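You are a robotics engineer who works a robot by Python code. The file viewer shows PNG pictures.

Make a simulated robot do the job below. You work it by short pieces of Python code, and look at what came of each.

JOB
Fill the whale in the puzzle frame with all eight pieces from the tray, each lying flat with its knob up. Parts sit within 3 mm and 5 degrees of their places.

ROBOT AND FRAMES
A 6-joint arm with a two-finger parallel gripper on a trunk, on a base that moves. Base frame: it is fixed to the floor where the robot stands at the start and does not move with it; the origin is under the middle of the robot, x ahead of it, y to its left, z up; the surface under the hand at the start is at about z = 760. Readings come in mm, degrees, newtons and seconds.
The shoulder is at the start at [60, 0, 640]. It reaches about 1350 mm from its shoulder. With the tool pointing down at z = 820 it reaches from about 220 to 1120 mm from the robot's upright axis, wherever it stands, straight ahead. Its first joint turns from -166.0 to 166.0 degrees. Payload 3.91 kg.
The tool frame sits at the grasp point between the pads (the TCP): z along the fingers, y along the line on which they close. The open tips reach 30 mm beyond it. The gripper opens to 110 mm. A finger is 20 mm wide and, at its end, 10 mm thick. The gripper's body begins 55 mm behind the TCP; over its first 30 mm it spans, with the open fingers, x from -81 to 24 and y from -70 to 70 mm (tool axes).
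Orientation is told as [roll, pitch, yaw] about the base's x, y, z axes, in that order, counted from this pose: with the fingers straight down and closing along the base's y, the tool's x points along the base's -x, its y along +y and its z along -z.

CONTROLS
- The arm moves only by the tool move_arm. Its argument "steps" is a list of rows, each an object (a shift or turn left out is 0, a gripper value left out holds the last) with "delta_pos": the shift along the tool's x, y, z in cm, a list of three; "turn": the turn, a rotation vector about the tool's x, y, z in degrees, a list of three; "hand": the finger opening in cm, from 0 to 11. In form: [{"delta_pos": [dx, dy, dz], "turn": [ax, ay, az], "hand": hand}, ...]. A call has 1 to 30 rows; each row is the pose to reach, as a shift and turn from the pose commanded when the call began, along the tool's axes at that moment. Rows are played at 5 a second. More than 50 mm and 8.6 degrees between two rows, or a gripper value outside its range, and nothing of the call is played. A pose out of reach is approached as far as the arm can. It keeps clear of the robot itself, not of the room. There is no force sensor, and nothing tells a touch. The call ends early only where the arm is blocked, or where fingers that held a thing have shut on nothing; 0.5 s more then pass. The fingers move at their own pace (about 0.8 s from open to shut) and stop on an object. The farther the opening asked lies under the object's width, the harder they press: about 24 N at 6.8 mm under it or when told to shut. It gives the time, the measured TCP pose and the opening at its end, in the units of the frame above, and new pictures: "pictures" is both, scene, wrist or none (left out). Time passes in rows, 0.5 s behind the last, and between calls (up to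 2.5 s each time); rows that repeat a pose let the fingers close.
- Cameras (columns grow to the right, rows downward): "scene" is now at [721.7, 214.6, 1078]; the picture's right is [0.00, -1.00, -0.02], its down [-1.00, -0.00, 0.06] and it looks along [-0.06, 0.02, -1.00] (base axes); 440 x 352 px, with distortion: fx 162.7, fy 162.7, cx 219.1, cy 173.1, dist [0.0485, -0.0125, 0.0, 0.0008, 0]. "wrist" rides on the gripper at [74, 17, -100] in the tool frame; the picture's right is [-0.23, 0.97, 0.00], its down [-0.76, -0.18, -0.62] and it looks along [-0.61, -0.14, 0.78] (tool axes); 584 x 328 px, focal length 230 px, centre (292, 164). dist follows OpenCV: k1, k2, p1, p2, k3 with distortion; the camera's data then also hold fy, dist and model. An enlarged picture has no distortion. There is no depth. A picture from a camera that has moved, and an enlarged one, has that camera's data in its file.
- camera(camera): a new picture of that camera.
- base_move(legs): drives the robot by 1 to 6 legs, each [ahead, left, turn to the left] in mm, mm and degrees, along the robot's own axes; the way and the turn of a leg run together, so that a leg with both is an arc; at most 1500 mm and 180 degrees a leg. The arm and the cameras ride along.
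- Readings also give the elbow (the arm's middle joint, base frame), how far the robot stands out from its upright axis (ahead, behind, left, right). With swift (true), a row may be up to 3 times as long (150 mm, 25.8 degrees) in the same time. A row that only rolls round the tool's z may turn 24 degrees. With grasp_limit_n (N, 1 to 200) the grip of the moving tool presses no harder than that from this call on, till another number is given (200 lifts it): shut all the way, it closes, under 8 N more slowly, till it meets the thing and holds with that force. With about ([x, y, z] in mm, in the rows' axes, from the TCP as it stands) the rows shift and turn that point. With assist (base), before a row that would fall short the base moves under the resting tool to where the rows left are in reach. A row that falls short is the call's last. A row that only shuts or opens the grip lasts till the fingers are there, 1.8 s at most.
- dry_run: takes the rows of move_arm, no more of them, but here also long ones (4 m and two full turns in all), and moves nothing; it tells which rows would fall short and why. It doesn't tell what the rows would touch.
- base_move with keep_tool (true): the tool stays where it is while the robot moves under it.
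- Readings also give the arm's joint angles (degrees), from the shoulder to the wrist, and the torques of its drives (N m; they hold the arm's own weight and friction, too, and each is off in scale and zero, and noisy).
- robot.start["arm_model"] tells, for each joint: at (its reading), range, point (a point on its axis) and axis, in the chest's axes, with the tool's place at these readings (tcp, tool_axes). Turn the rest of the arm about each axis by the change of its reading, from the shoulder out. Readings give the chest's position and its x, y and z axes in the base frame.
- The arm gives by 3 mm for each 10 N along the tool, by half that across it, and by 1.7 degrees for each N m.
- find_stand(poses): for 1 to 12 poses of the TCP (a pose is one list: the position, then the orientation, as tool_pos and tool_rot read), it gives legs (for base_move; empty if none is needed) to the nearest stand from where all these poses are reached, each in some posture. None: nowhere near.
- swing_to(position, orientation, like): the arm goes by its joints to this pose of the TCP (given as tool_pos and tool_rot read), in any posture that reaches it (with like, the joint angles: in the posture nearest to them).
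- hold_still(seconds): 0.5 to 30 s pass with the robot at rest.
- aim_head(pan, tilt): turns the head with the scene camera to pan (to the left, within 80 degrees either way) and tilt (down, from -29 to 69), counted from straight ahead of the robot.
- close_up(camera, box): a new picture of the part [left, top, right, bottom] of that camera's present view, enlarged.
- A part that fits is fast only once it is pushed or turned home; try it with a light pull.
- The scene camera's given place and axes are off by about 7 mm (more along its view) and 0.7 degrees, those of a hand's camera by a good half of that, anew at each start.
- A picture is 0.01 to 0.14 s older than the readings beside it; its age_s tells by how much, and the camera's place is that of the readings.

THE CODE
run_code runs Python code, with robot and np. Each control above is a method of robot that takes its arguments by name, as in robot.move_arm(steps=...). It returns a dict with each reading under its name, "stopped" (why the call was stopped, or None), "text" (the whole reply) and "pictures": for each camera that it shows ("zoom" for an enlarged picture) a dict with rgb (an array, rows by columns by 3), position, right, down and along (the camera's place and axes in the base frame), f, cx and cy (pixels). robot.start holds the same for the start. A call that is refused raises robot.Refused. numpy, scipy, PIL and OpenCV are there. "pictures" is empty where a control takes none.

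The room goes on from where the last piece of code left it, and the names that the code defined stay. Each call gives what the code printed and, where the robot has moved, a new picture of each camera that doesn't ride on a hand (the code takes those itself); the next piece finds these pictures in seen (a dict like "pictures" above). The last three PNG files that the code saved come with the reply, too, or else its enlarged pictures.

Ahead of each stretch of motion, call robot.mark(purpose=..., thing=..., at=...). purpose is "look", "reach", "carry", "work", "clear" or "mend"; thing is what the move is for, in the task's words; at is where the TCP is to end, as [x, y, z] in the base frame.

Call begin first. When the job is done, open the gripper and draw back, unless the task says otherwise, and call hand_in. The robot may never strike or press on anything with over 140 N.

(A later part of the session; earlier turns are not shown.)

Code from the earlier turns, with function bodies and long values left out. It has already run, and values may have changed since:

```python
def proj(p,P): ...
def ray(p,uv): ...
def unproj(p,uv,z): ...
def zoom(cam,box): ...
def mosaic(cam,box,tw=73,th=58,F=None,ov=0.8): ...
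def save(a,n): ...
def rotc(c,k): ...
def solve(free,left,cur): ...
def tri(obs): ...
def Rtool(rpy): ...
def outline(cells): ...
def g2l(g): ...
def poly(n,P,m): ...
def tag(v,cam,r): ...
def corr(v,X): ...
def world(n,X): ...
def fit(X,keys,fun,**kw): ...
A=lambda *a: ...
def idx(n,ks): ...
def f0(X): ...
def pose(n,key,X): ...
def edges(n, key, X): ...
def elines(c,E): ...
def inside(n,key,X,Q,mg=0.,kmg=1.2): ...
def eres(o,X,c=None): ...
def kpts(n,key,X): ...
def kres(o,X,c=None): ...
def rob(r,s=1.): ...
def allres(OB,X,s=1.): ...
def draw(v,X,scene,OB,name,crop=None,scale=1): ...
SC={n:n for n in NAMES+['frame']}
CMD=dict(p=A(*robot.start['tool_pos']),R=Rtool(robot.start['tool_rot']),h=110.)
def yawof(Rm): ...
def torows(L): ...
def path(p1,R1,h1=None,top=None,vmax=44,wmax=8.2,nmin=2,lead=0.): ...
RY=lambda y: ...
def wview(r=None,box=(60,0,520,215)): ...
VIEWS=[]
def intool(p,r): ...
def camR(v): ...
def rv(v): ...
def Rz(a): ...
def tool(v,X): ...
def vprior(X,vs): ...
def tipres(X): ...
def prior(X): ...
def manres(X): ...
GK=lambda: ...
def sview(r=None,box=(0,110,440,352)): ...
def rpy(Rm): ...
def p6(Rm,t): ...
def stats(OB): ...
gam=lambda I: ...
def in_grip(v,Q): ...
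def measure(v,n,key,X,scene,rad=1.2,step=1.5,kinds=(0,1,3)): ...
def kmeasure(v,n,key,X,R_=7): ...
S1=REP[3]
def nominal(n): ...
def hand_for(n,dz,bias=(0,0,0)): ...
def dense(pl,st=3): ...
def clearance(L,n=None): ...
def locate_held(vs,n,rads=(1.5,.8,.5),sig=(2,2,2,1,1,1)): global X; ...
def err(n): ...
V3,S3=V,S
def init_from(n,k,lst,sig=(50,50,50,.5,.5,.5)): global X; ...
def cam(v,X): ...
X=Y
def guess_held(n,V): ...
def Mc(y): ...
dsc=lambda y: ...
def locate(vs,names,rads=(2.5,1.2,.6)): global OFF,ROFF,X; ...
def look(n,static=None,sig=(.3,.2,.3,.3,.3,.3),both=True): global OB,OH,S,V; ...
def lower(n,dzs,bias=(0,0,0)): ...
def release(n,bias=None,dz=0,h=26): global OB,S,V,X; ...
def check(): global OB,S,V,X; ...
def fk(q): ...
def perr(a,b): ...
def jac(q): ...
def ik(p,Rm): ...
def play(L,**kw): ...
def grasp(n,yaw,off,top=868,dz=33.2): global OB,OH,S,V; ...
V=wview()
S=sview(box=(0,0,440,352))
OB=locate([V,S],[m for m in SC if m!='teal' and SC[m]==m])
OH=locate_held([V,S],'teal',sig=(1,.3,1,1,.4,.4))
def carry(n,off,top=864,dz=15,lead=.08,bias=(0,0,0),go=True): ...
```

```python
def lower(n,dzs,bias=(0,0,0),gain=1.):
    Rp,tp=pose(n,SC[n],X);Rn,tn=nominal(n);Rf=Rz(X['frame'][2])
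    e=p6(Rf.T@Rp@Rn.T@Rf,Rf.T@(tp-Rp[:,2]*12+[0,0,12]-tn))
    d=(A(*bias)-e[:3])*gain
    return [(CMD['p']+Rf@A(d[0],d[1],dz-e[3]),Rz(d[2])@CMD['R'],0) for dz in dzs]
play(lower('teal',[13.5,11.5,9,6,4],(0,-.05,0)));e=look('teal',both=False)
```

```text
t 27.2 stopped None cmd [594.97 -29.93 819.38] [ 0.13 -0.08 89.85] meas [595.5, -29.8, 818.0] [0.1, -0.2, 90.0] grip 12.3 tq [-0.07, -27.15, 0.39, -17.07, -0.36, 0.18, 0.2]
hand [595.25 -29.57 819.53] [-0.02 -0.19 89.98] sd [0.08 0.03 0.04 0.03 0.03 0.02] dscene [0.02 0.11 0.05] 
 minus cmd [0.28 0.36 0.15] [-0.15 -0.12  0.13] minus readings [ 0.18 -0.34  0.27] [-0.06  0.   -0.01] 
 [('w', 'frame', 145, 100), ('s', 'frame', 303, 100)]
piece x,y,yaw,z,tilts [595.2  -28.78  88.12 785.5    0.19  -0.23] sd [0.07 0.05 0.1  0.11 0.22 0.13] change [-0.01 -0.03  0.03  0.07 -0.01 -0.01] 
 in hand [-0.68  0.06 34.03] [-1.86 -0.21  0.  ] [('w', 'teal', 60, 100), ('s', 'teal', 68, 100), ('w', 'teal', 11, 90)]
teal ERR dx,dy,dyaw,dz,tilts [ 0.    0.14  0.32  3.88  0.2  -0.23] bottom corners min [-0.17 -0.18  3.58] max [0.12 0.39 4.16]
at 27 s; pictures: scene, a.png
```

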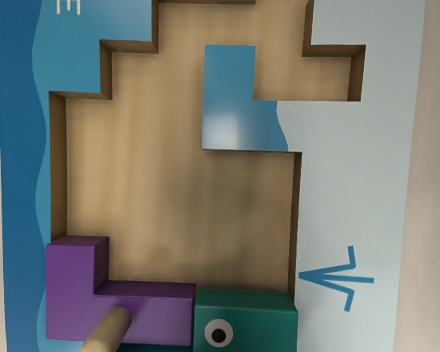

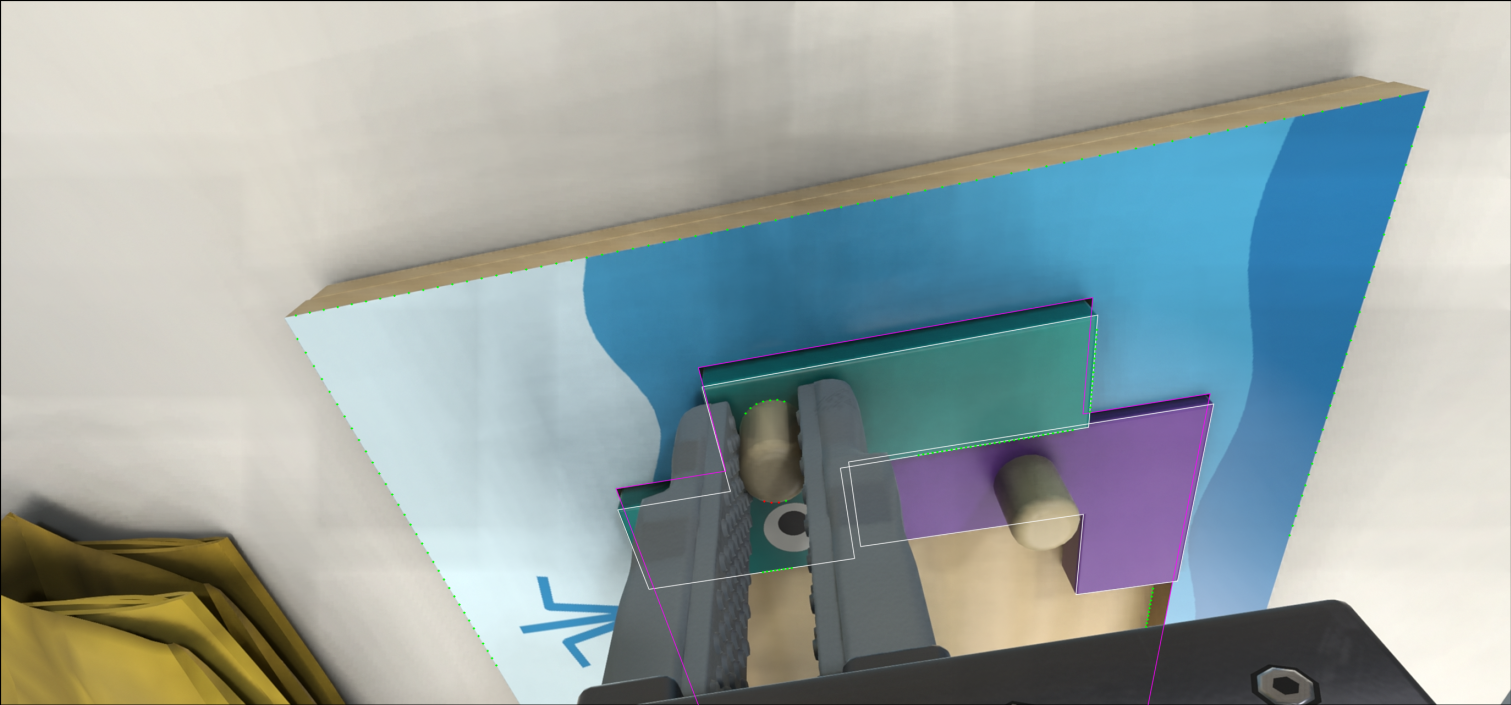

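```python
play(lower('teal',[1.5,-.1],(0,-.3,0)))
Rn,tn=nominal('teal');X[SC['teal']]=p6(Rn,tn+[0,-.3,0])
release('teal')
```

```text
t 27.8 stopped None cmd [594.9 -30.4 815.4] [ 0.13 -0.08 89.53] meas [594.2, -29.1, 815.2] [-0.1, -0.2, 89.5] grip 12.3 tq [-0.89, -26.8, 0.1, -16.15, -0.57, 0.34, 0.24]
t 29.3 stopped None cmd [594.9 -30.4 841.4] [ 0.13 -0.08 89.53] meas [594.9, -27.9, 840.5] [-0.1, -0.2, 89.5] grip 25.3 tq [-0.86, -25.94, 0.05, -17.46, -0.51, 0.27, 0.29]
hand [595.04 -28.85 840.85] [ 0.04 -0.18 89.51] sd [0.08 0.04 0.05 0.03 0.04 0.02] dscene [ 0.11  0.03 -0.08] 
 minus cmd [ 0.14  1.56 -0.56] [-0.09 -0.11 -0.02] minus readings [ 0.24 -0.56 -0.21] [-0.02  0.01  0.01] 
 [('w', 'frame', 238, 99), ('s', 'frame', 374, 98)]
  moved [-0.29  0.22 -0.13] sd [0.03 0.03 0.06] [('w', 'teal', 54, 100), ('s', 'teal', 175, 96), ('w', 'teal', 40, 100)]
teal ERR dx,dy,dyaw,dz,tilts [-0.29 -0.09 -0.13  0.    0.    0.  ] bottom corners min [-0.31 -0.18  0.  ] max [-0.2   0.05  0.  ]
  moved [-0.03 -0.02 -0.14] sd [0.03 0.03 0.06] [('w', 'purple', 72, 100), ('s', 'purple', 179, 99), ('w', 'purple', 39, 94), ('s', 'purple', 40, 100)]
purple ERR dx,dy,dyaw,dz,tilts [-0.72 -0.02 -0.11  0.    0.    0.  ] bottom corners min [-0.75 -0.09  0.  ] max [-0.65  0.06  0.  ]
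at 29 s; pictures: scene, a.png, b.png
```

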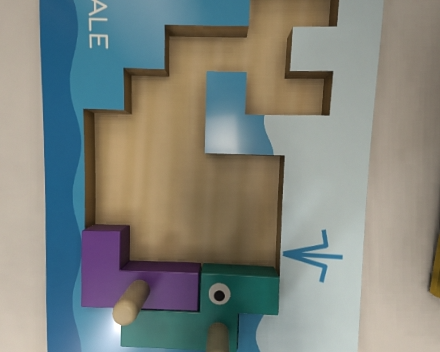

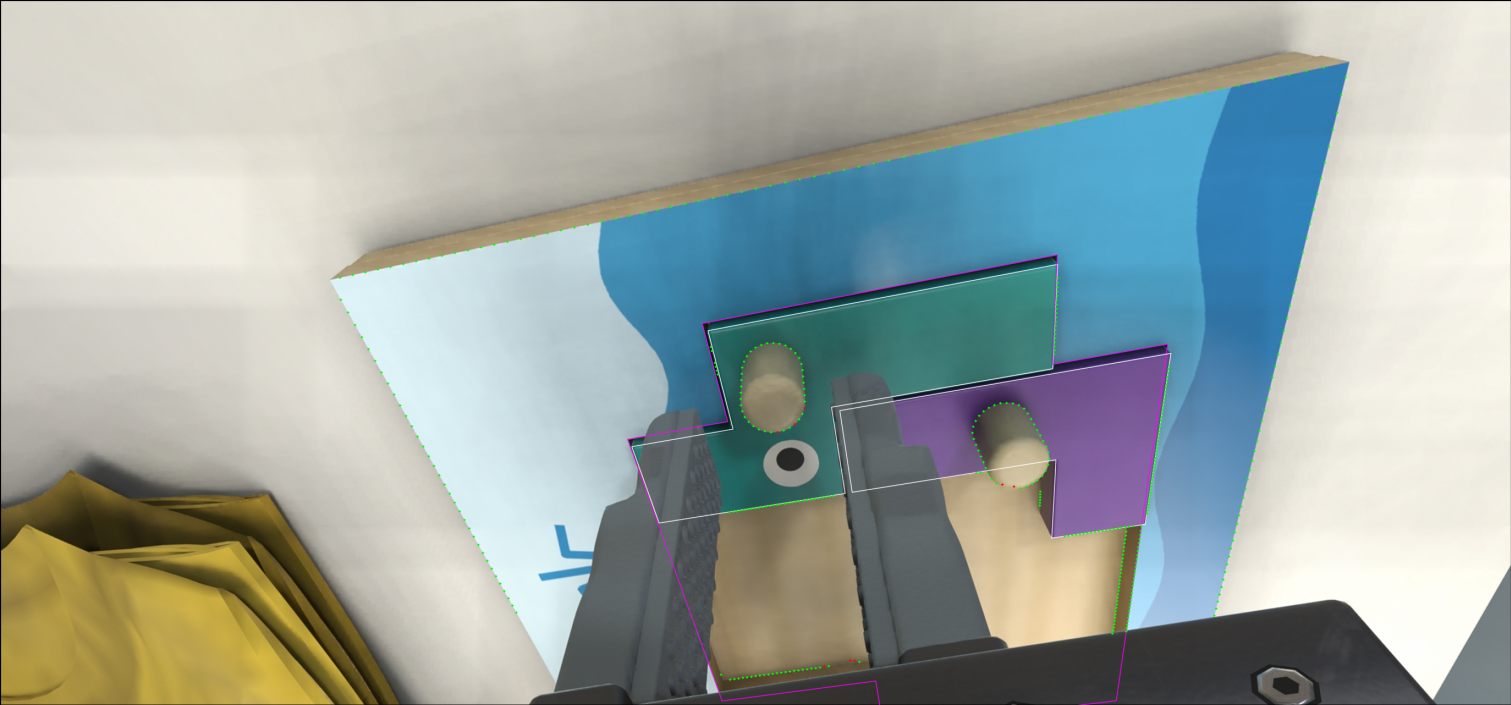

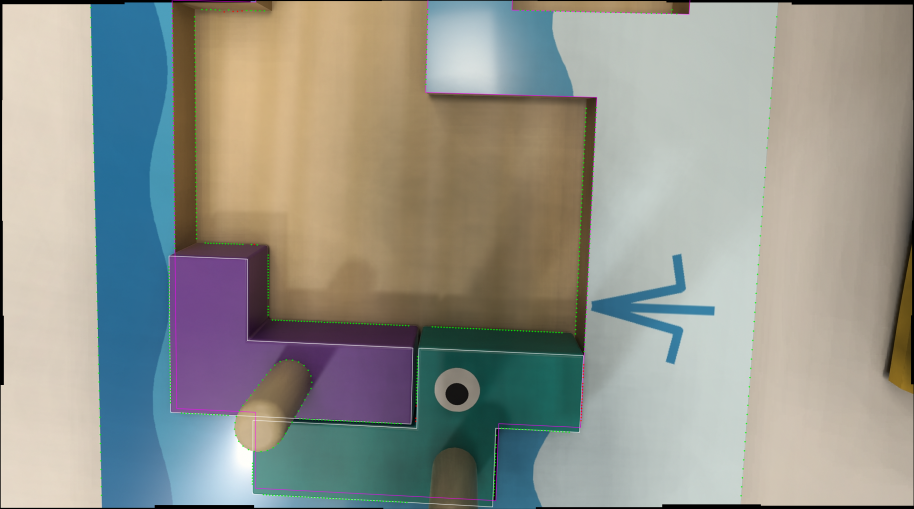

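```python
grasp('yellow',18,A(-.6,1.2,.3),dz=33)
```

```text
step,turn,z,clear [(10, -0.8, 850, 15.6), (26, -3.5, 859, 22.8), (40, -5.6, 866, 39.3), (41, -5.8, 868, 56.9), (41, -5.8, 868, 58.7), (41, -5.8, 868, 58.8), (41, -5.8, 868, 58.8), (41, -5.8, 868, 58.8), (41, -5.8, 868, 57.7), (41, -5.8, 868, 47.0), (41, -5.8, 868, 47.9), (41, -5.8, 868, 56.0), (41, -5.8, 865, 42.1), (30, -3.1, 845, 23.8), (18, -0.1, 827, 9.5), (12, -0.0, 814, 7.8), (6, 0.0, 809, 4.0), (2, 0.0, 807, 2.6)]
every row is in reach
t 34.1 stopped None cmd [726.83 454.47 807.4 ] [ 0.  0. 18.] meas [726.3, 456.4, 807.4] [0.1, -0.4, 18.1] grip 12.5 tq [0.19, -60.12, 0.29, -18.12, -0.7, 0.17, 0.2]
hand [726.92 455.38 807.61] [ 0.11 -0.42 18.05] sd [0.07 0.07 0.12 0.04 0.04 0.03] dscene [ 0.13 -0.03  0.07] 
 minus cmd [0.09 0.91 0.21] [ 0.11 -0.42  0.05] minus readings [ 0.61 -0.36 -0.13] [-0.03  0.03 -0.02] 
 [('w', 'green', 27, 100), ('w', 'red', 53, 100), ('w', 'blue', 53, 100), ('s', 'orange', 83, 87), ('s', 'orange', 39, 97)]
knob was at [ 0.81  0.43 32.9 ]
piece x,y,yaw,z,tilts [726.47 455.18  20.26 775.13   0.04  -0.21] sd [0.05 0.07 0.05 0.05 0.13 0.29] change [ 0.08  0.01  0.05  0.43  0.04 -0.21] 
 in hand [ 0.74 -0.11 32.48] [ 2.21 -0.14  0.21] [('w', 'yellow', 141, 97), ('s', 'yellow', 47, 95), ('w', 'yellow', 12, 100)]
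at 34 s; pictures: scene, a.png, b.png
```

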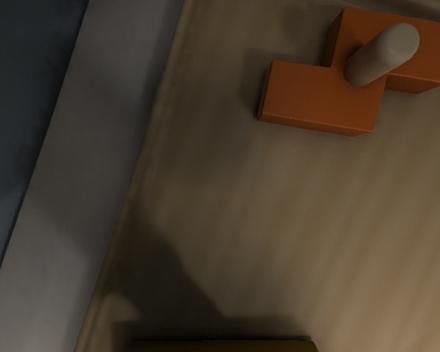

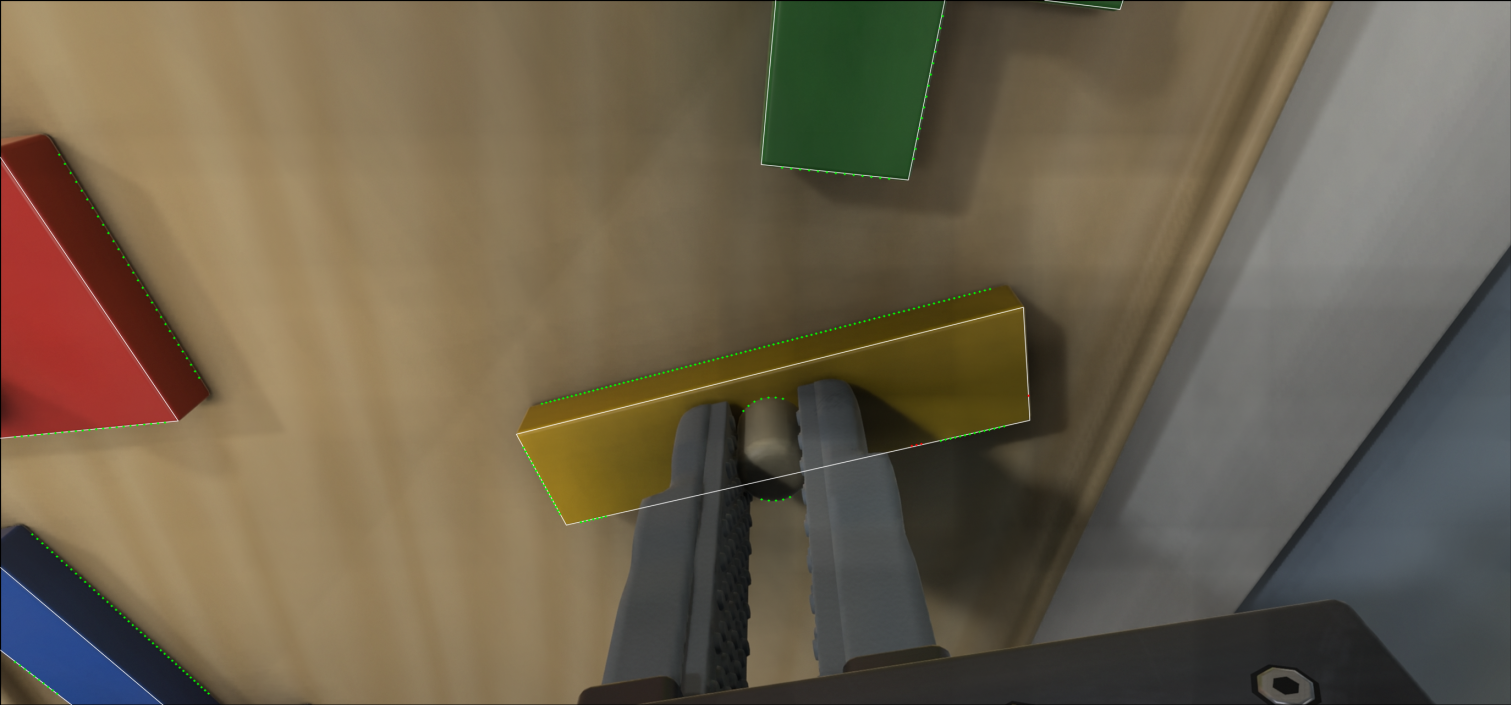

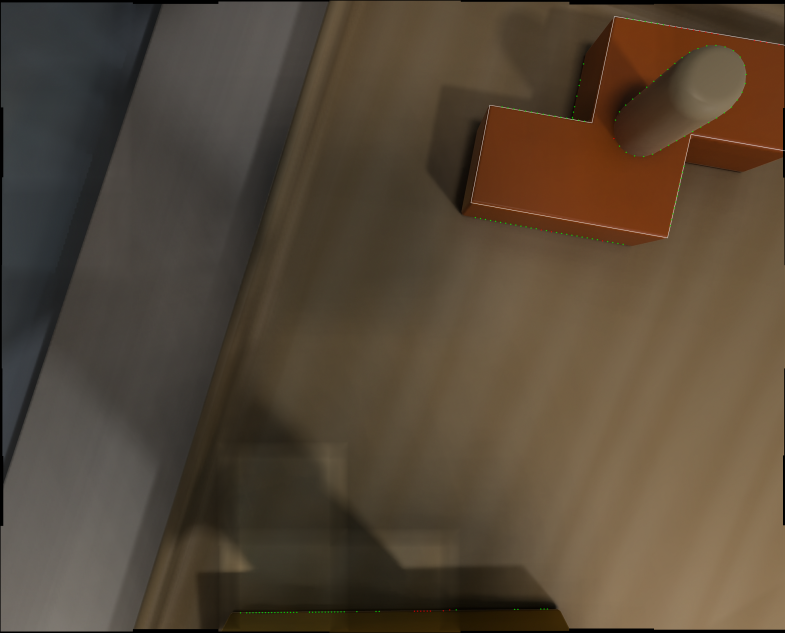

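```python
e=carry('yellow',A(.3,.5,0),bias=(-.3,.3,0))
```

```text
step,turn,z,clear [(9, 0.0, 817, 26.1), (19, 0.1, 835, 26.0), (31, 3.5, 856, 30.2), (40, 5.9, 864, 39.1), (42, 6.2, 864, 30.5), (42, 6.2, 864, 27.0), (42, 6.2, 864, 31.1), (42, 6.2, 864, 40.8), (42, 6.2, 864, 40.8), (42, 6.2, 864, 40.8), (42, 6.2, 864, 40.8), (42, 6.2, 864, 40.8), (41, 6.1, 860, 27.0), (20, 2.0, 844, 6.8), (10, 0.0, 834, 6.3), (4, 0.0, 831, 4.6), (2, 0.0, 829, 3.1)]
every row is in reach 17
t 38.5 stopped None cmd [583.62  23.97 829.1 ] [ 0.14 -0.21 85.59] meas [582.3, 24.5, 829.1] [0.1, -0.1, 85.4] grip 12.5 tq [-0.69, -25.36, 0.26, -17.64, -0.47, 0.2, 0.28]
hand [583.37  23.46 828.95] [ 0.14 -0.15 85.43] sd [0.06 0.04 0.03 0.03 0.03 0.02] dscene [0.04 0.07 0.01] 
 minus cmd [-0.26 -0.51 -0.15] [-0.    0.07 -0.16] minus readings [ 0.54 -0.86 -0.24] [-0.04 -0.02 -0.  ] 
 [('w', 'frame', 280, 100), ('s', 'frame', 554, 99)]
piece x,y,yaw,z,tilts [583.28  22.83  87.58 796.47  -0.05  -0.05] sd [0.05 0.03 0.06 0.04 0.25 0.09] change [-0.07  0.03 -0.07 -0.01  0.02 -0.05] 
 in hand [ 0.71 -0.05 32.48] [ 2.15 -0.19  0.19] [('w', 'yellow', 147, 100), ('s', 'yellow', 50, 100), ('w', 'yellow', 12, 100)]
yellow ERR dx,dy,dyaw,dz,tilts [-0.89 -0.75 -0.23 14.84 -0.05 -0.05] bottom corners min [-0.93 -0.96 14.79] max [-0.83 -0.55 14.89]
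at 38 s; pictures: scene, a.png, b.png
```

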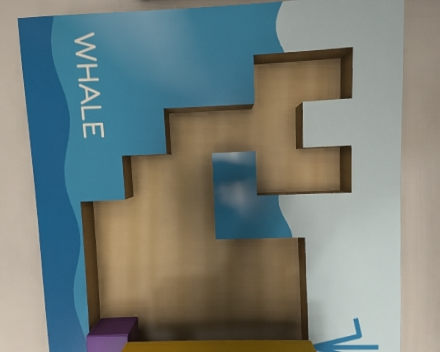

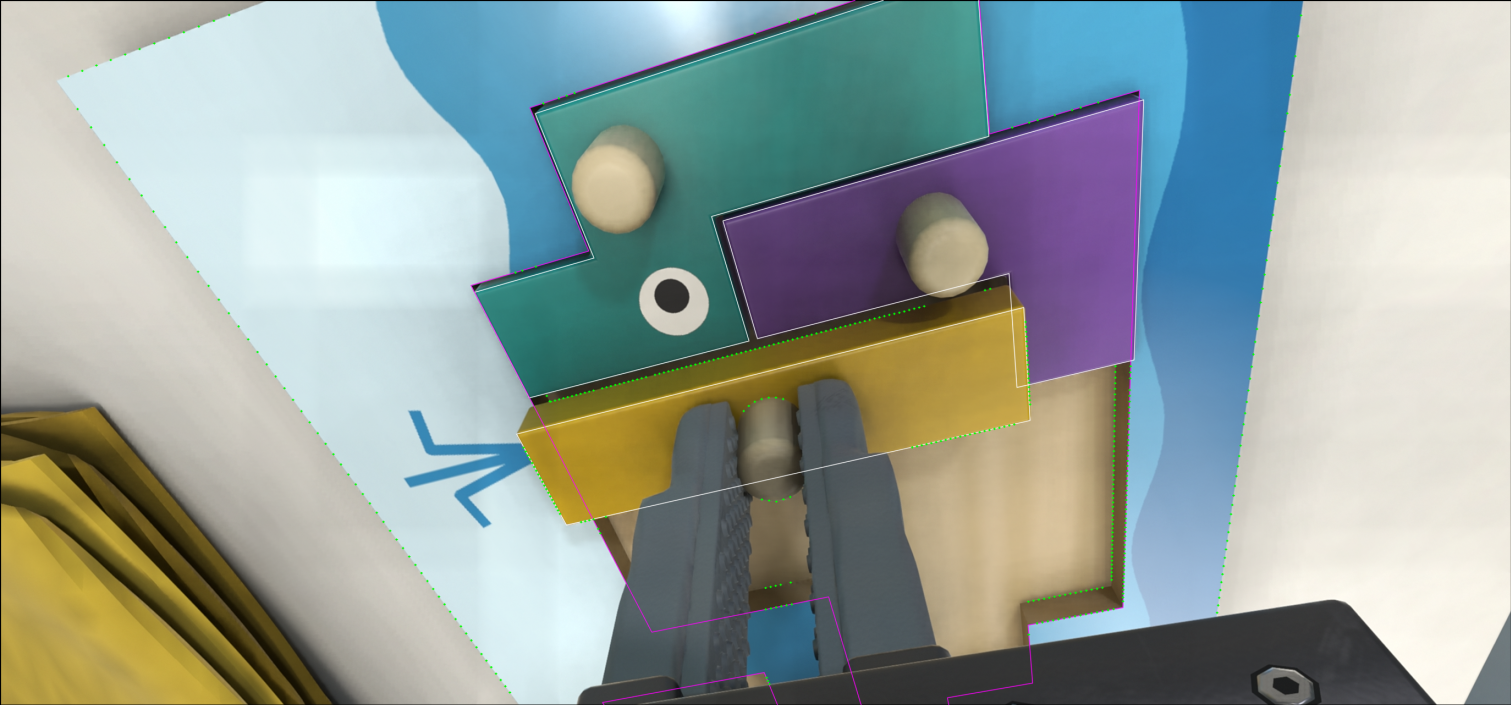

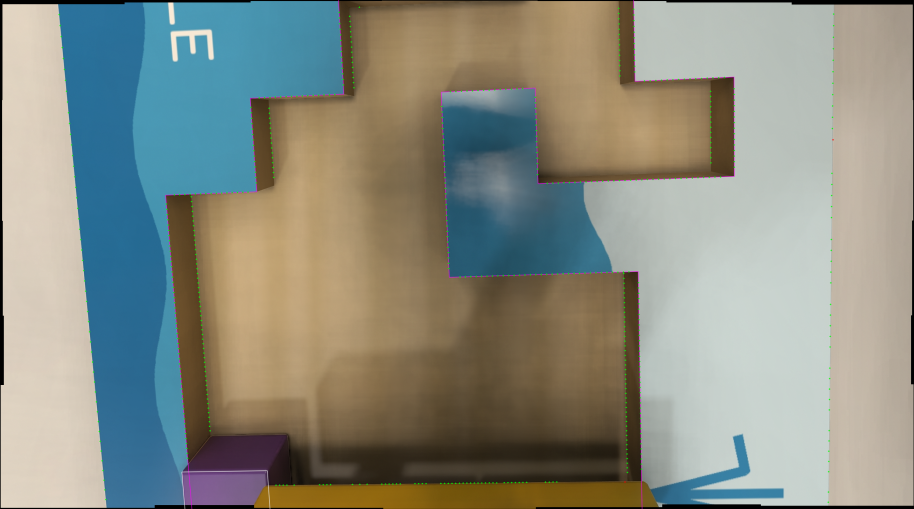

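```python
play(lower('yellow',[13.5,11.5,8.5],(-.4,.25,-.08))+lower('yellow',[5,1.8,0],(-.2,-.4,-.08)));e=look('yellow',both=False)
```

```text
t 40.0 stopped None cmd [584.31  24.3  814.26] [ 0.14 -0.21 85.74] meas [584.4, 24.2, 814.1] [0.1, -0.1, 85.4] grip 12.5 tq [-0.84, -25.74, 0.36, -16.85, -0.43, 0.15, 0.26]
hand [584.5   24.48 814.45] [ 0.12 -0.13 85.43] sd [0.06 0.04 0.04 0.03 0.03 0.02] dscene [0.05 0.05 0.07] 
 minus cmd [0.18 0.18 0.19] [-0.02  0.08 -0.31] minus readings [ 0.07  0.14 -0.14] [-0.02 -0.01 -0.  ] 
 [('w', 'frame', 176, 100), ('s', 'frame', 484, 99)]
piece x,y,yaw,z,tilts [584.41  23.91  87.62 781.95  -0.08  -0.14] sd [0.08 0.05 0.13 0.06 0.26 0.17] change [-0.01  0.06  0.04 -0.02 -0.01 -0.08] 
 in hand [ 0.65 -0.03 32.5 ] [ 2.19 -0.27  0.2 ] [('w', 'yellow', 57, 100), ('s', 'yellow', 23, 95), ('w', 'yellow', 12, 91)]
yellow ERR dx,dy,dyaw,dz,tilts [ 0.2   0.38 -0.18  0.32 -0.07 -0.14] bottom corners min [0.19 0.19 0.18] max [0.27 0.53 0.47]
at 40 s; pictures: scene, a.png
```

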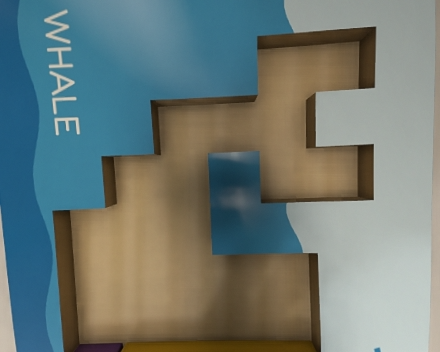

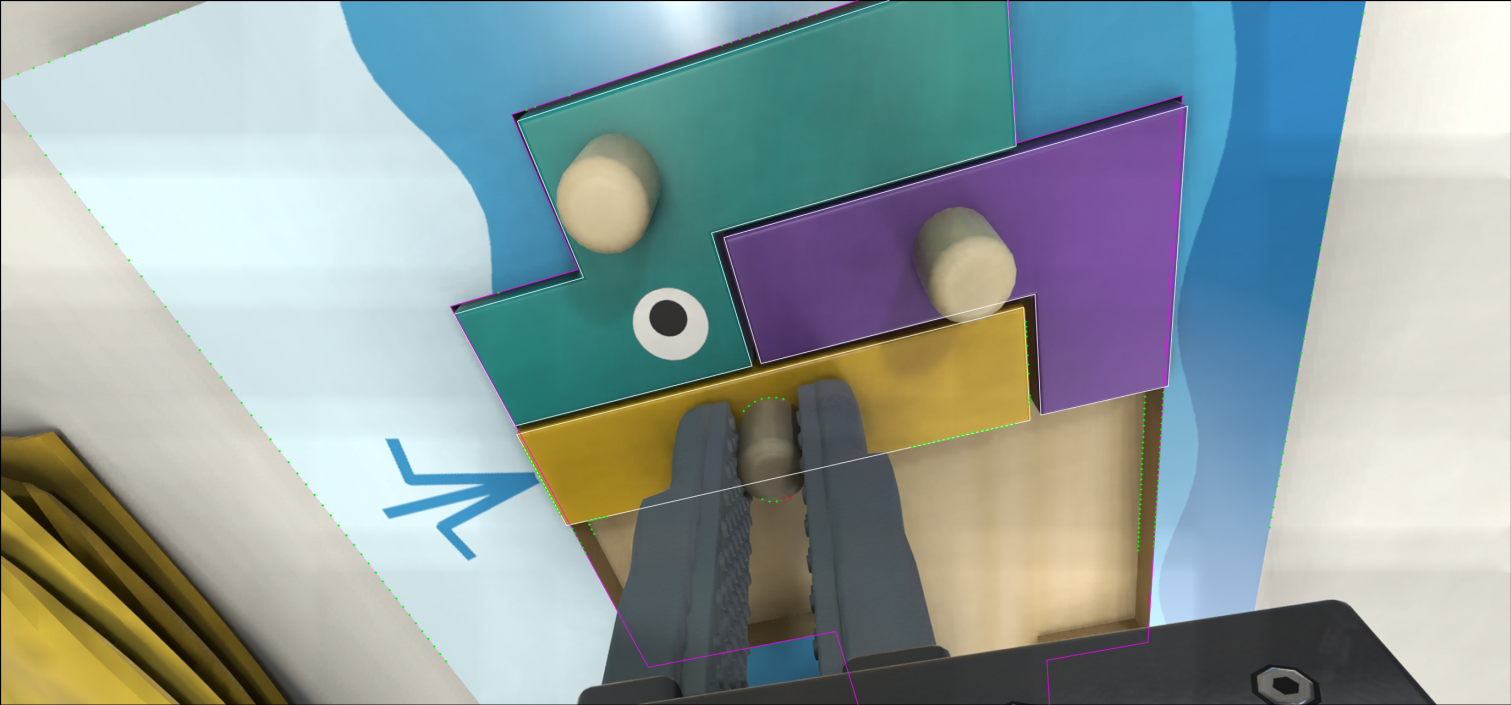

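```python
play(lower('yellow',[.2],(.1,-.75,-.08)))
Rn,tn=nominal('yellow');X[SC['yellow']]=p6(Rn,tn+[0,-.4,0])
release('yellow')
```

```text
t 40.7 stopped None cmd [584.14  23.2  814.14] [ 0.14 -0.21 85.84] meas [584.0, 24.0, 813.2] [0.1, -0.1, 85.9] grip 12.5 tq [0.16, -25.79, 0.4, -17.88, -0.41, 0.06, 0.3]
t 42.2 stopped None cmd [584.14  23.2  840.14] [ 0.14 -0.21 85.84] meas [584.6, 23.2, 839.7] [-0.3, -0.1, 85.9] grip 26.6 tq [-0.42, -25.44, 0.24, -17.54, -0.52, 0.24, 0.32]
hand [584.72  21.39 839.63] [-0.27 -0.1  85.93] sd [0.07 0.04 0.04 0.03 0.03 0.02] dscene [ 0.   -1.51 -0.12] 
 minus cmd [ 0.58 -1.81 -0.51] [-0.41  0.11  0.08] minus readings [ 0.55 -2.11  0.16] [-0.02  0.06  0.02] 
 [('w', 'frame', 302, 88), ('s', 'frame', 551, 98)]
  moved [-0.06 -1.5  -0.06] sd [0.05 0.05 0.11] [('w', 'teal', 85, 80), ('w', 'teal', 19, 94)]
teal ERR dx,dy,dyaw,dz,tilts [-0.29 -1.6  -0.19  0.    0.    0.  ] bottom corners min [-0.33 -1.73  0.  ] max [-0.16 -1.38  0.  ]
  moved [ 0.52 -0.36  0.28] sd [0.04 0.04 0.07] [('w', 'yellow', 27, 100), ('s', 'yellow', 131, 88), ('w', 'yellow', 12, 16)]
yellow ERR dx,dy,dyaw,dz,tilts [ 0.55 -0.74  0.28  0.    0.    0.  ] bottom corners min [ 0.48 -0.99  0.  ] max [ 0.61 -0.48  0.  ]
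  moved [ 0.12 -0.32  0.16] sd [0.03 0.05 0.08] [('w', 'purple', 84, 100), ('s', 'purple', 39, 100), ('w', 'purple', 14, 7)]
purple ERR dx,dy,dyaw,dz,tilts [-0.59 -0.34  0.05  0.    0.    0.  ] bottom corners min [-0.63 -0.37  0.  ] max [-0.58 -0.3   0.  ]
at 42 s; pictures: scene, a.png, b.png
```

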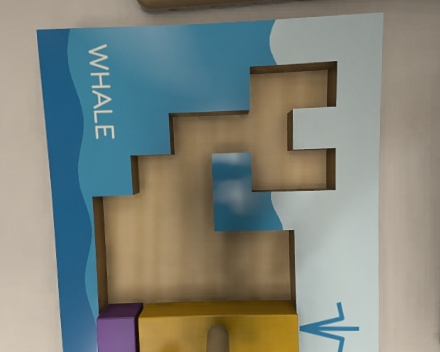

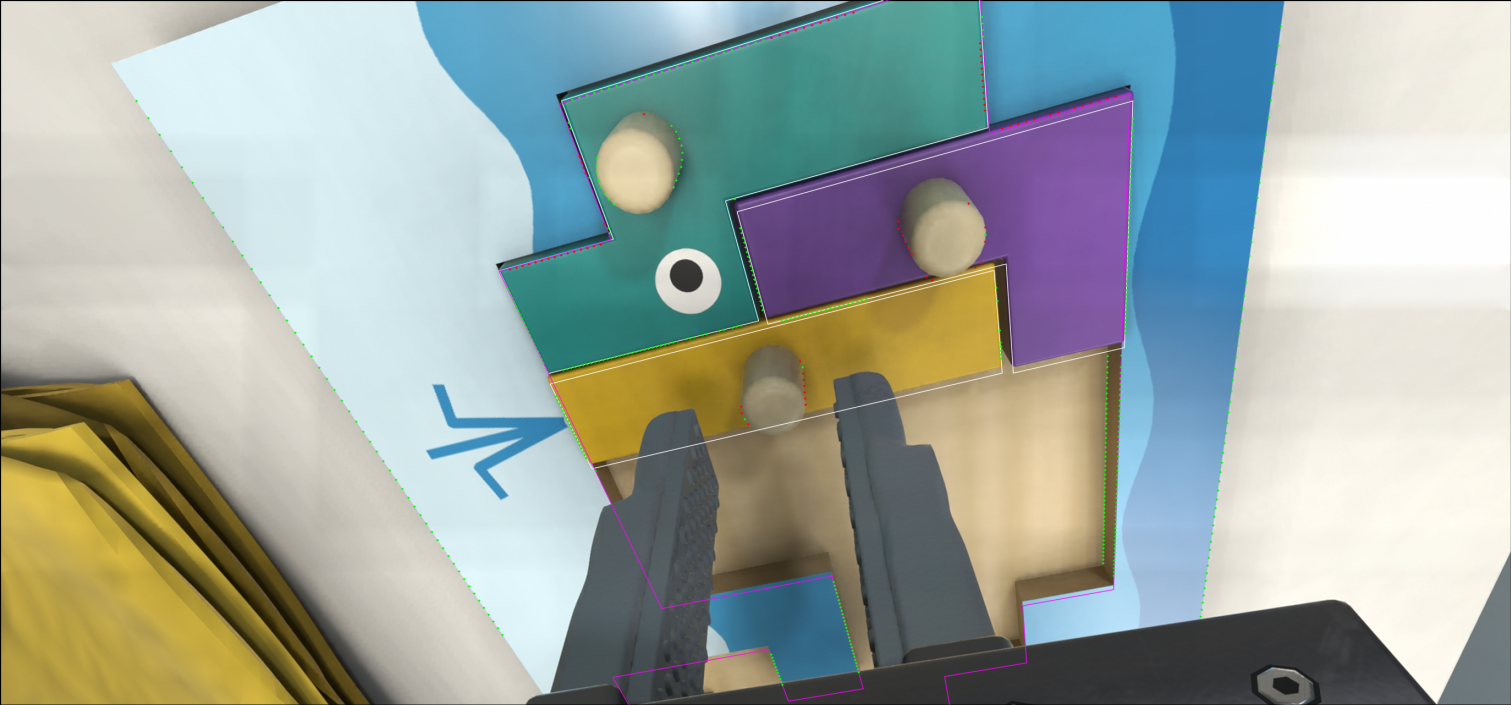

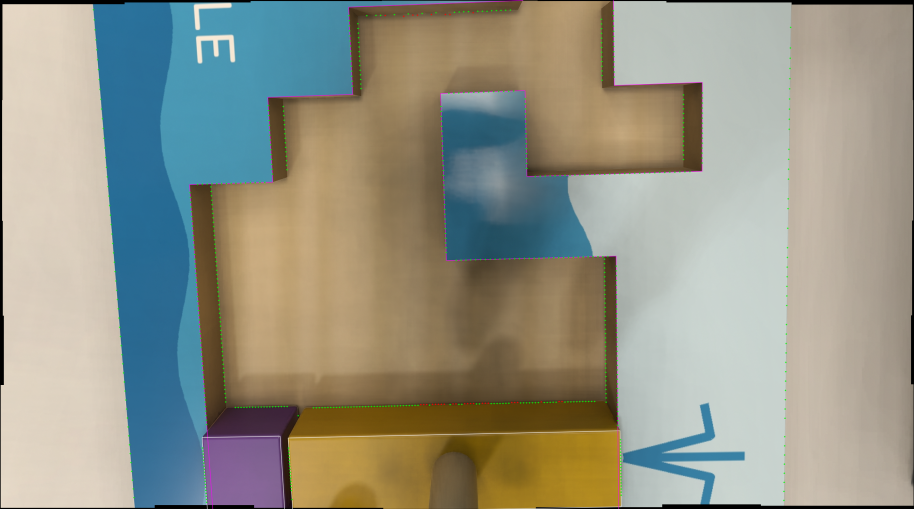

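```python
DS=A(.08,.08,.08,.03,.03,.02)
_m2=measure
def measure(v,n,key,X,scene,rad=1.2,step=1.5,kinds=(0,1,3)):
    o=_m2(v,n,key,X,scene,rad,step,kinds)
    if o is None or n!='frame':return o
    E=edges(n,key,X);Q=unproj(cam(v,X),o['uv'],E[0][o['e'],2])+E[2][o['e']]*6;Q[:,2]=X['zf'][0]
    keep=np.ones(len(Q),bool)
    for m,k in scene.items():
        if m!='frame' and k!=m:keep&=~inside(m,k,X,Q)
    if keep.sum()<3:return None
    for k in('e','uv','w','sc'):o[k]=o[k][keep]
    return o
def setp(n,d): Rn,tn=nominal(n);X['p_'+n]=p6(Rz(d[2])@Rn,tn+Rz(X['frame'][2])@A(d[0],d[1],0))[:3]
setp('teal',(-.29,-.09,-.13));setp('purple',(-.7,0,-.05));setp('yellow',(.4,-.6,.1))
check()
```

```text
hand [584.8   23.02 839.61] [-0.27 -0.15 85.93] sd [0.05 0.05 0.04 0.02 0.02 0.02] dscene [0.04 0.05 0.04] 
 minus cmd [ 0.66 -0.18 -0.52] [-0.41  0.06  0.09] minus readings [ 0.63 -0.48  0.15] [-0.02  0.01  0.03] 
 [('w', 'frame', 317, 100), ('s', 'frame', 550, 98)]
  moved [0.01 0.11 0.  ] sd [0.05 0.04 0.11] [('w', 'teal', 78, 80), ('w', 'teal', 40, 97)]
teal ERR dx,dy,dyaw,dz,tilts [-0.28  0.02 -0.13  0.    0.    0.  ] bottom corners min [-0.31 -0.06  0.  ] max [-0.19  0.16  0.  ]
  moved [ 0.16 -0.11  0.18] sd [0.03 0.03 0.06] [('w', 'yellow', 61, 100), ('s', 'yellow', 132, 99), ('w', 'yellow', 39, 97)]
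yellow ERR dx,dy,dyaw,dz,tilts [ 0.56 -0.71  0.28  0.    0.    0.  ] bottom corners min [ 0.5  -0.96  0.  ] max [ 0.62 -0.46  0.  ]
  moved [ 0.11 -0.25  0.12] sd [0.03 0.03 0.07] [('w', 'purple', 105, 100), ('s', 'purple', 39, 100), ('w', 'purple', 40, 100)]
purple ERR dx,dy,dyaw,dz,tilts [-0.58 -0.25  0.07  0.    0.    0.  ] bottom corners min [-0.63 -0.3   0.  ] max [-0.56 -0.2   0.  ]
at 42 s; pictures: a.png, b.png
```

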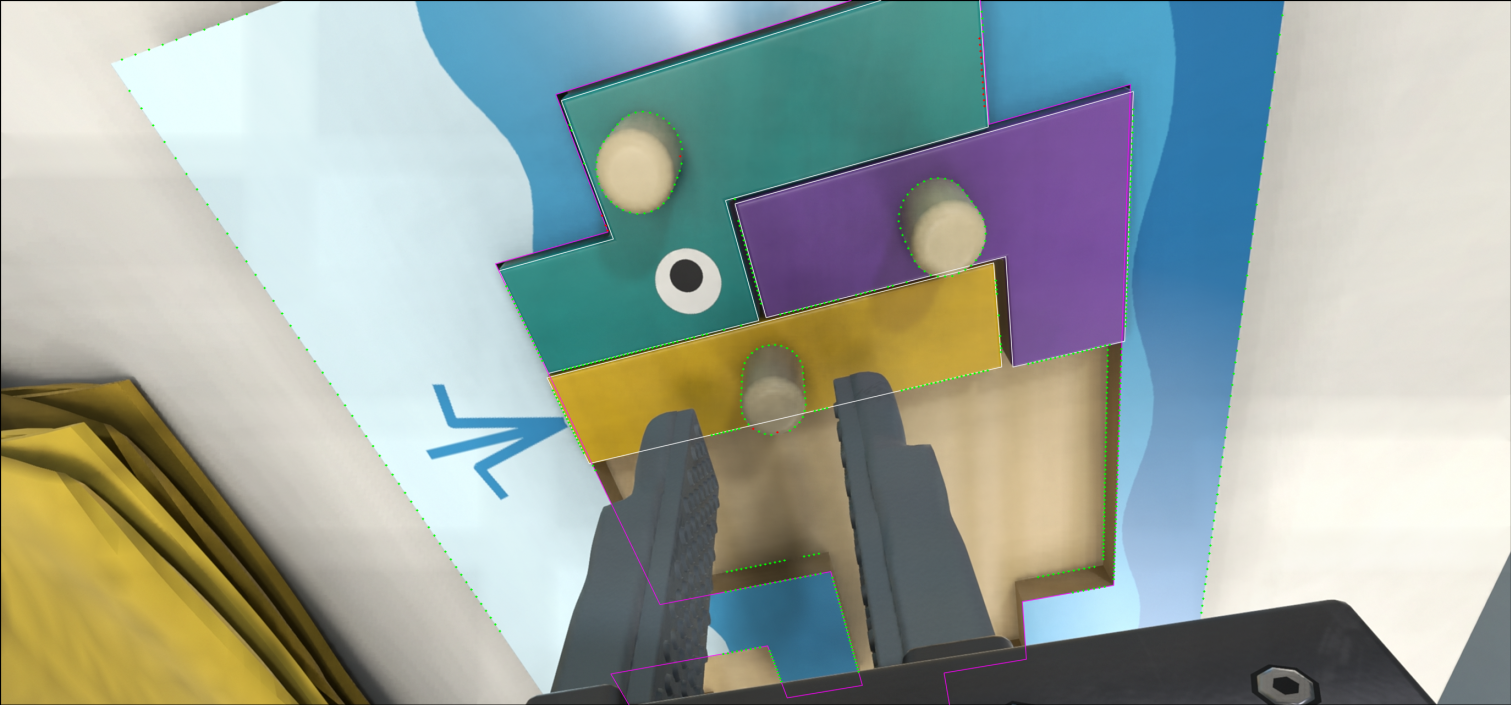

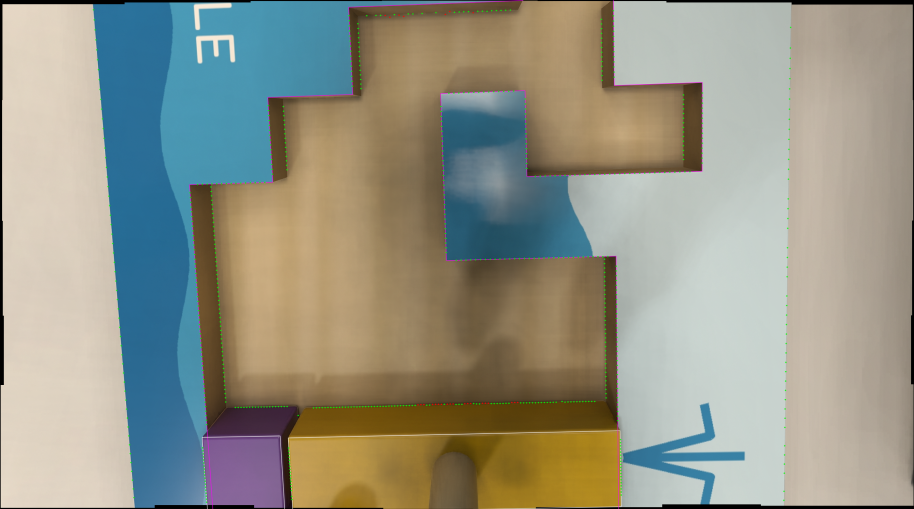

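```python
P_,e_=tri([(cam(S1,X),A(1022,226)*2),(cam(S3,X),A(806,105)*2)]);print('sweater corner',P_,e_)
assert P_[2]<810
grasp('blue',95,A(-.3,.7,.5),top=880,dz=33)
```

```text
sweater corner [757.08 177.69 792.94] 0.28605423579453504
step,turn,z,clear [(10, 0.1, 850, 14.8), (23, 0.4, 865, 24.1), (40, 1.0, 878, 39.4), (43, 1.1, 880, 62.8), (43, 1.1, 880, 70.7), (43, 1.1, 880, 70.8), (43, 1.1, 880, 70.9), (43, 1.1, 880, 77.5), (43, 1.1, 880, 60.5), (40, 1.0, 872, 49.3), (28, 0.3, 846, 25.6), (19, 0.0, 827, 10.6), (13, 0.0, 814, 8.8), (6, 0.0, 809, 3.5), (2, 0.0, 807, 2.0)]
every row is in reach
Traceback (most recent call last):
  File "code34", line 3, in <module>
    grasp('blue',95,A(-.3,.7,.5),top=880,dz=33)
    ~~~~~^^^^^^^^^^^^^^^^^^^^^^^^^^^^^^^^^^^^^^
  File "code24", line 9, in grasp
    assert cl>2 and 'every row' in d['text']
           ^^^^^^^^^^^^^^^^^^^^^^^^^^^^^^^^^
AssertionError
at 42 s; pictures: scene
```

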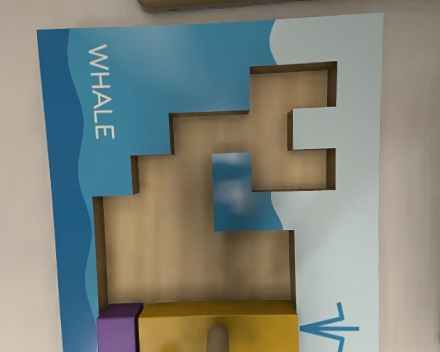

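```python
grasp('blue',95,A(-.3,.7,.5),top=872,dz=33.3)
```

```text
step,turn,z,clear [(10, 0.1, 849, 14.7), (24, 0.5, 862, 22.6), (40, 1.0, 871, 36.0), (41, 1.0, 872, 60.3), (41, 1.0, 872, 62.7), (41, 1.0, 872, 62.8), (41, 1.0, 872, 62.9), (41, 1.0, 872, 69.4), (41, 1.0, 872, 55.6), (40, 1.0, 869, 45.4), (28, 0.4, 845, 24.8), (18, 0.0, 827, 10.5), (12, 0.0, 815, 8.8), (6, 0.0, 809, 3.8), (2, 0.0, 808, 2.3)]
every row is in reach
t 46.5 stopped None cmd [841.8  284.13 807.5 ] [ 0.  0. 95.] meas [840.4, 285.8, 806.0] [-0.2, -0.2, 94.9] grip 12.5 tq [0.02, -62.99, 0.3, -17.97, -0.44, 0.24, 0.19]
hand [841.8  284.71 808.04] [-0.13 -0.19 94.84] sd [0.08 0.06 0.12 0.05 0.04 0.02] dscene [ 0.04  0.01 -0.04] 
 minus cmd [0.   0.58 0.54] [-0.13 -0.19 -0.16] minus readings [ 1.05 -0.66  0.33] [-0.05 -0.   -0.01] 
 [('w', 'red', 106, 100), ('s', 'orange', 91, 72), ('s', 'red', 46, 95), ('w', 'red', 40, 75), ('s', 'orange', 40, 87)]
knob was at [-0.03  0.37 33.34]
piece x,y,yaw,z,tilts [841.79 285.17  19.38 775.3    0.18  -0.13] sd [0.05 0.03 0.06 0.05 0.19 0.16] change [-0.17  0.3  -0.02  0.6   0.18 -0.13] 
 in hand [-0.35  0.04 32.74] [-75.47  -0.01   0.02] [('w', 'blue', 181, 100), ('s', 'blue', 91, 92), ('w', 'blue', 11, 72)]
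at 47 s; pictures: scene, a.png, b.png
```

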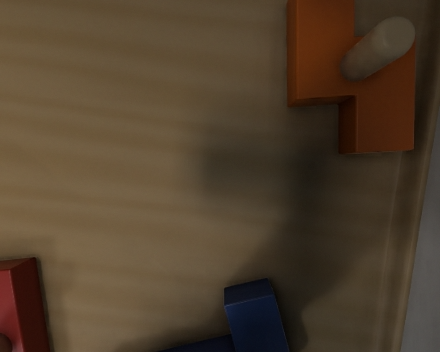

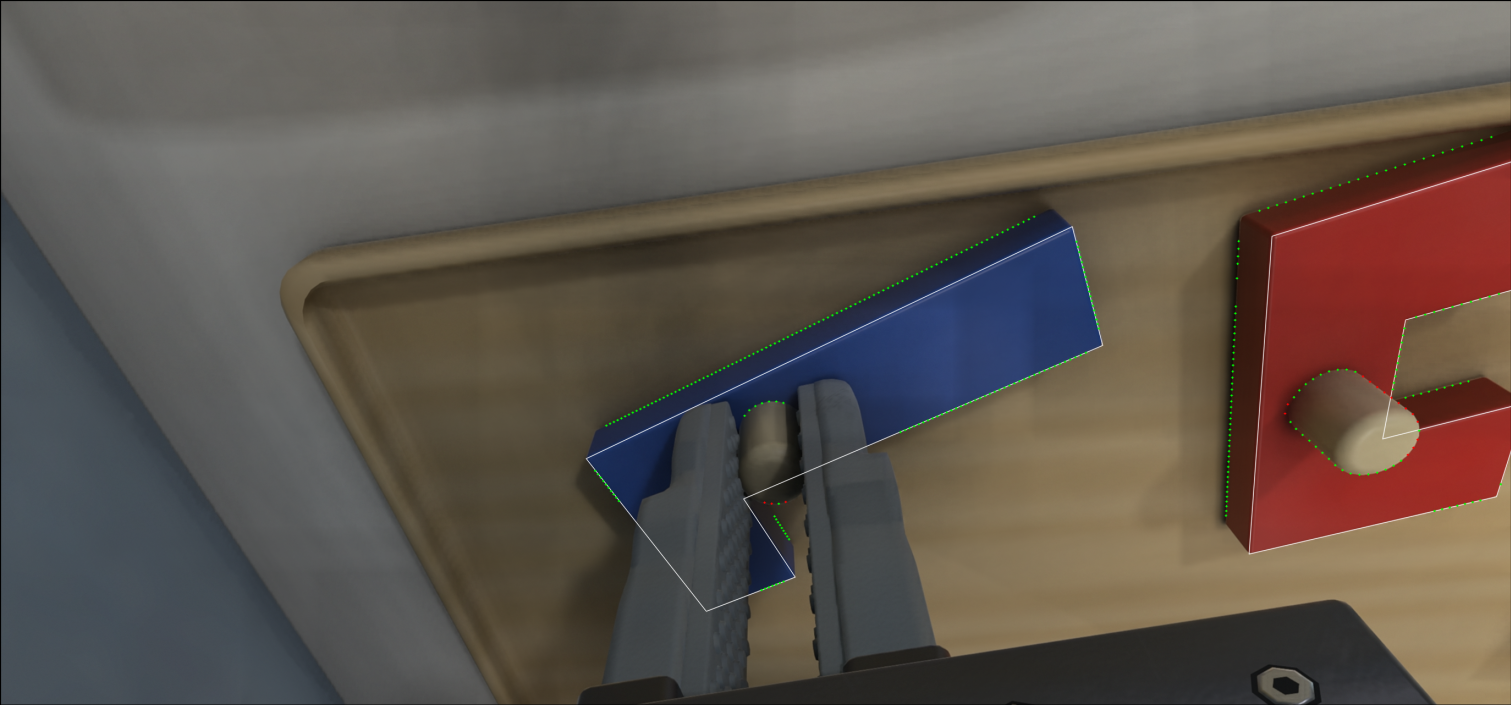

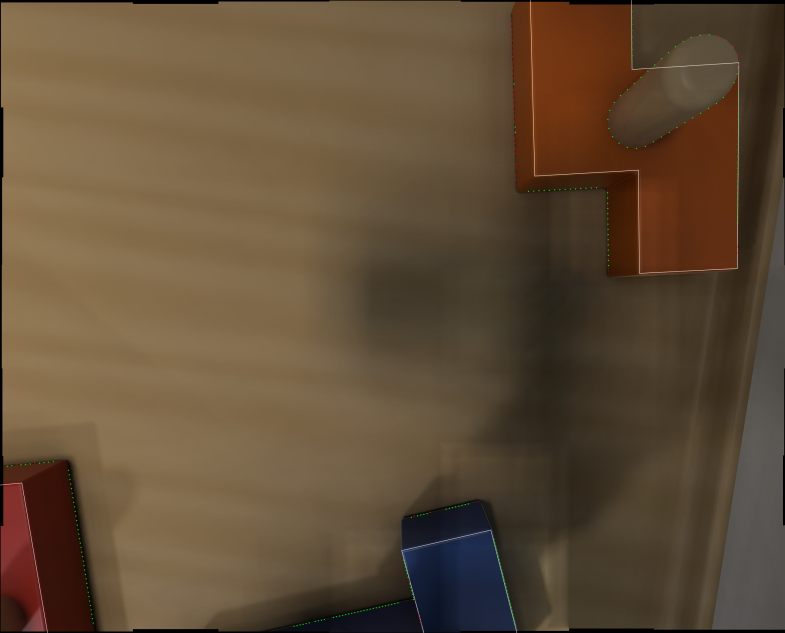

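```python
e=carry('blue',A(.2,0,0),top=870,lead=.12,bias=(-.5,-.2,0))
```

```text
step,turn,z,clear [(9, 0.0, 817, 28.7), (19, 0.0, 835, 28.6), (26, -0.5, 860, 34.9), (38, -2.4, 870, 45.7), (42, -2.7, 870, 50.4), (42, -2.7, 870, 46.6), (42, -2.7, 870, 46.6), (42, -2.7, 870, 46.6), (42, -2.7, 870, 46.6), (42, -2.7, 870, 46.2), (39, -2.4, 862, 22.5), (19, -0.4, 845, 7.4), (10, 0.0, 834, 6.9), (4, 0.0, 831, 4.6), (2, 0.0, 829, 3.2)]
every row is in reach 15
t 50.1 stopped None cmd [597.42  48.48 829.37] [ 0.01 -0.02 73.27] meas [597.5, 50.3, 829.1] [0.1, 0.2, 73.3] grip 12.5 tq [-0.48, -27.59, 0.07, -17.57, -0.41, 0.14, 0.19]
hand [597.66  49.82 829.03] [ 0.16  0.13 73.22] sd [0.04 0.06 0.03 0.02 0.02 0.01] dscene [0.03 0.04 0.01] 
 minus cmd [ 0.24  1.33 -0.34] [ 0.15  0.15 -0.05] minus readings [ 0.2  -0.34 -0.25] [-0.   -0.03 -0.01] 
 [('w', 'frame', 315, 98), ('s', 'frame', 506, 100)]
piece x,y,yaw,z,tilts [597.68  50.14  -2.22 796.24  -0.19   0.3 ] sd [0.04 0.03 0.06 0.05 0.19 0.11] change [ 0.07  0.02  0.03 -0.05 -0.09  0.12] 
 in hand [-0.39 -0.02 32.79] [-75.44   0.07   0.14] [('w', 'blue', 181, 100), ('s', 'blue', 101, 100), ('w', 'blue', 11, 100)]
blue ERR dx,dy,dyaw,dz,tilts [-0.55  1.1  -0.03 14.61 -0.2   0.29] bottom corners min [-0.62  1.03 14.28] max [-0.59  1.08 14.99]
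at 50 s; pictures: scene, a.png, b.png
```

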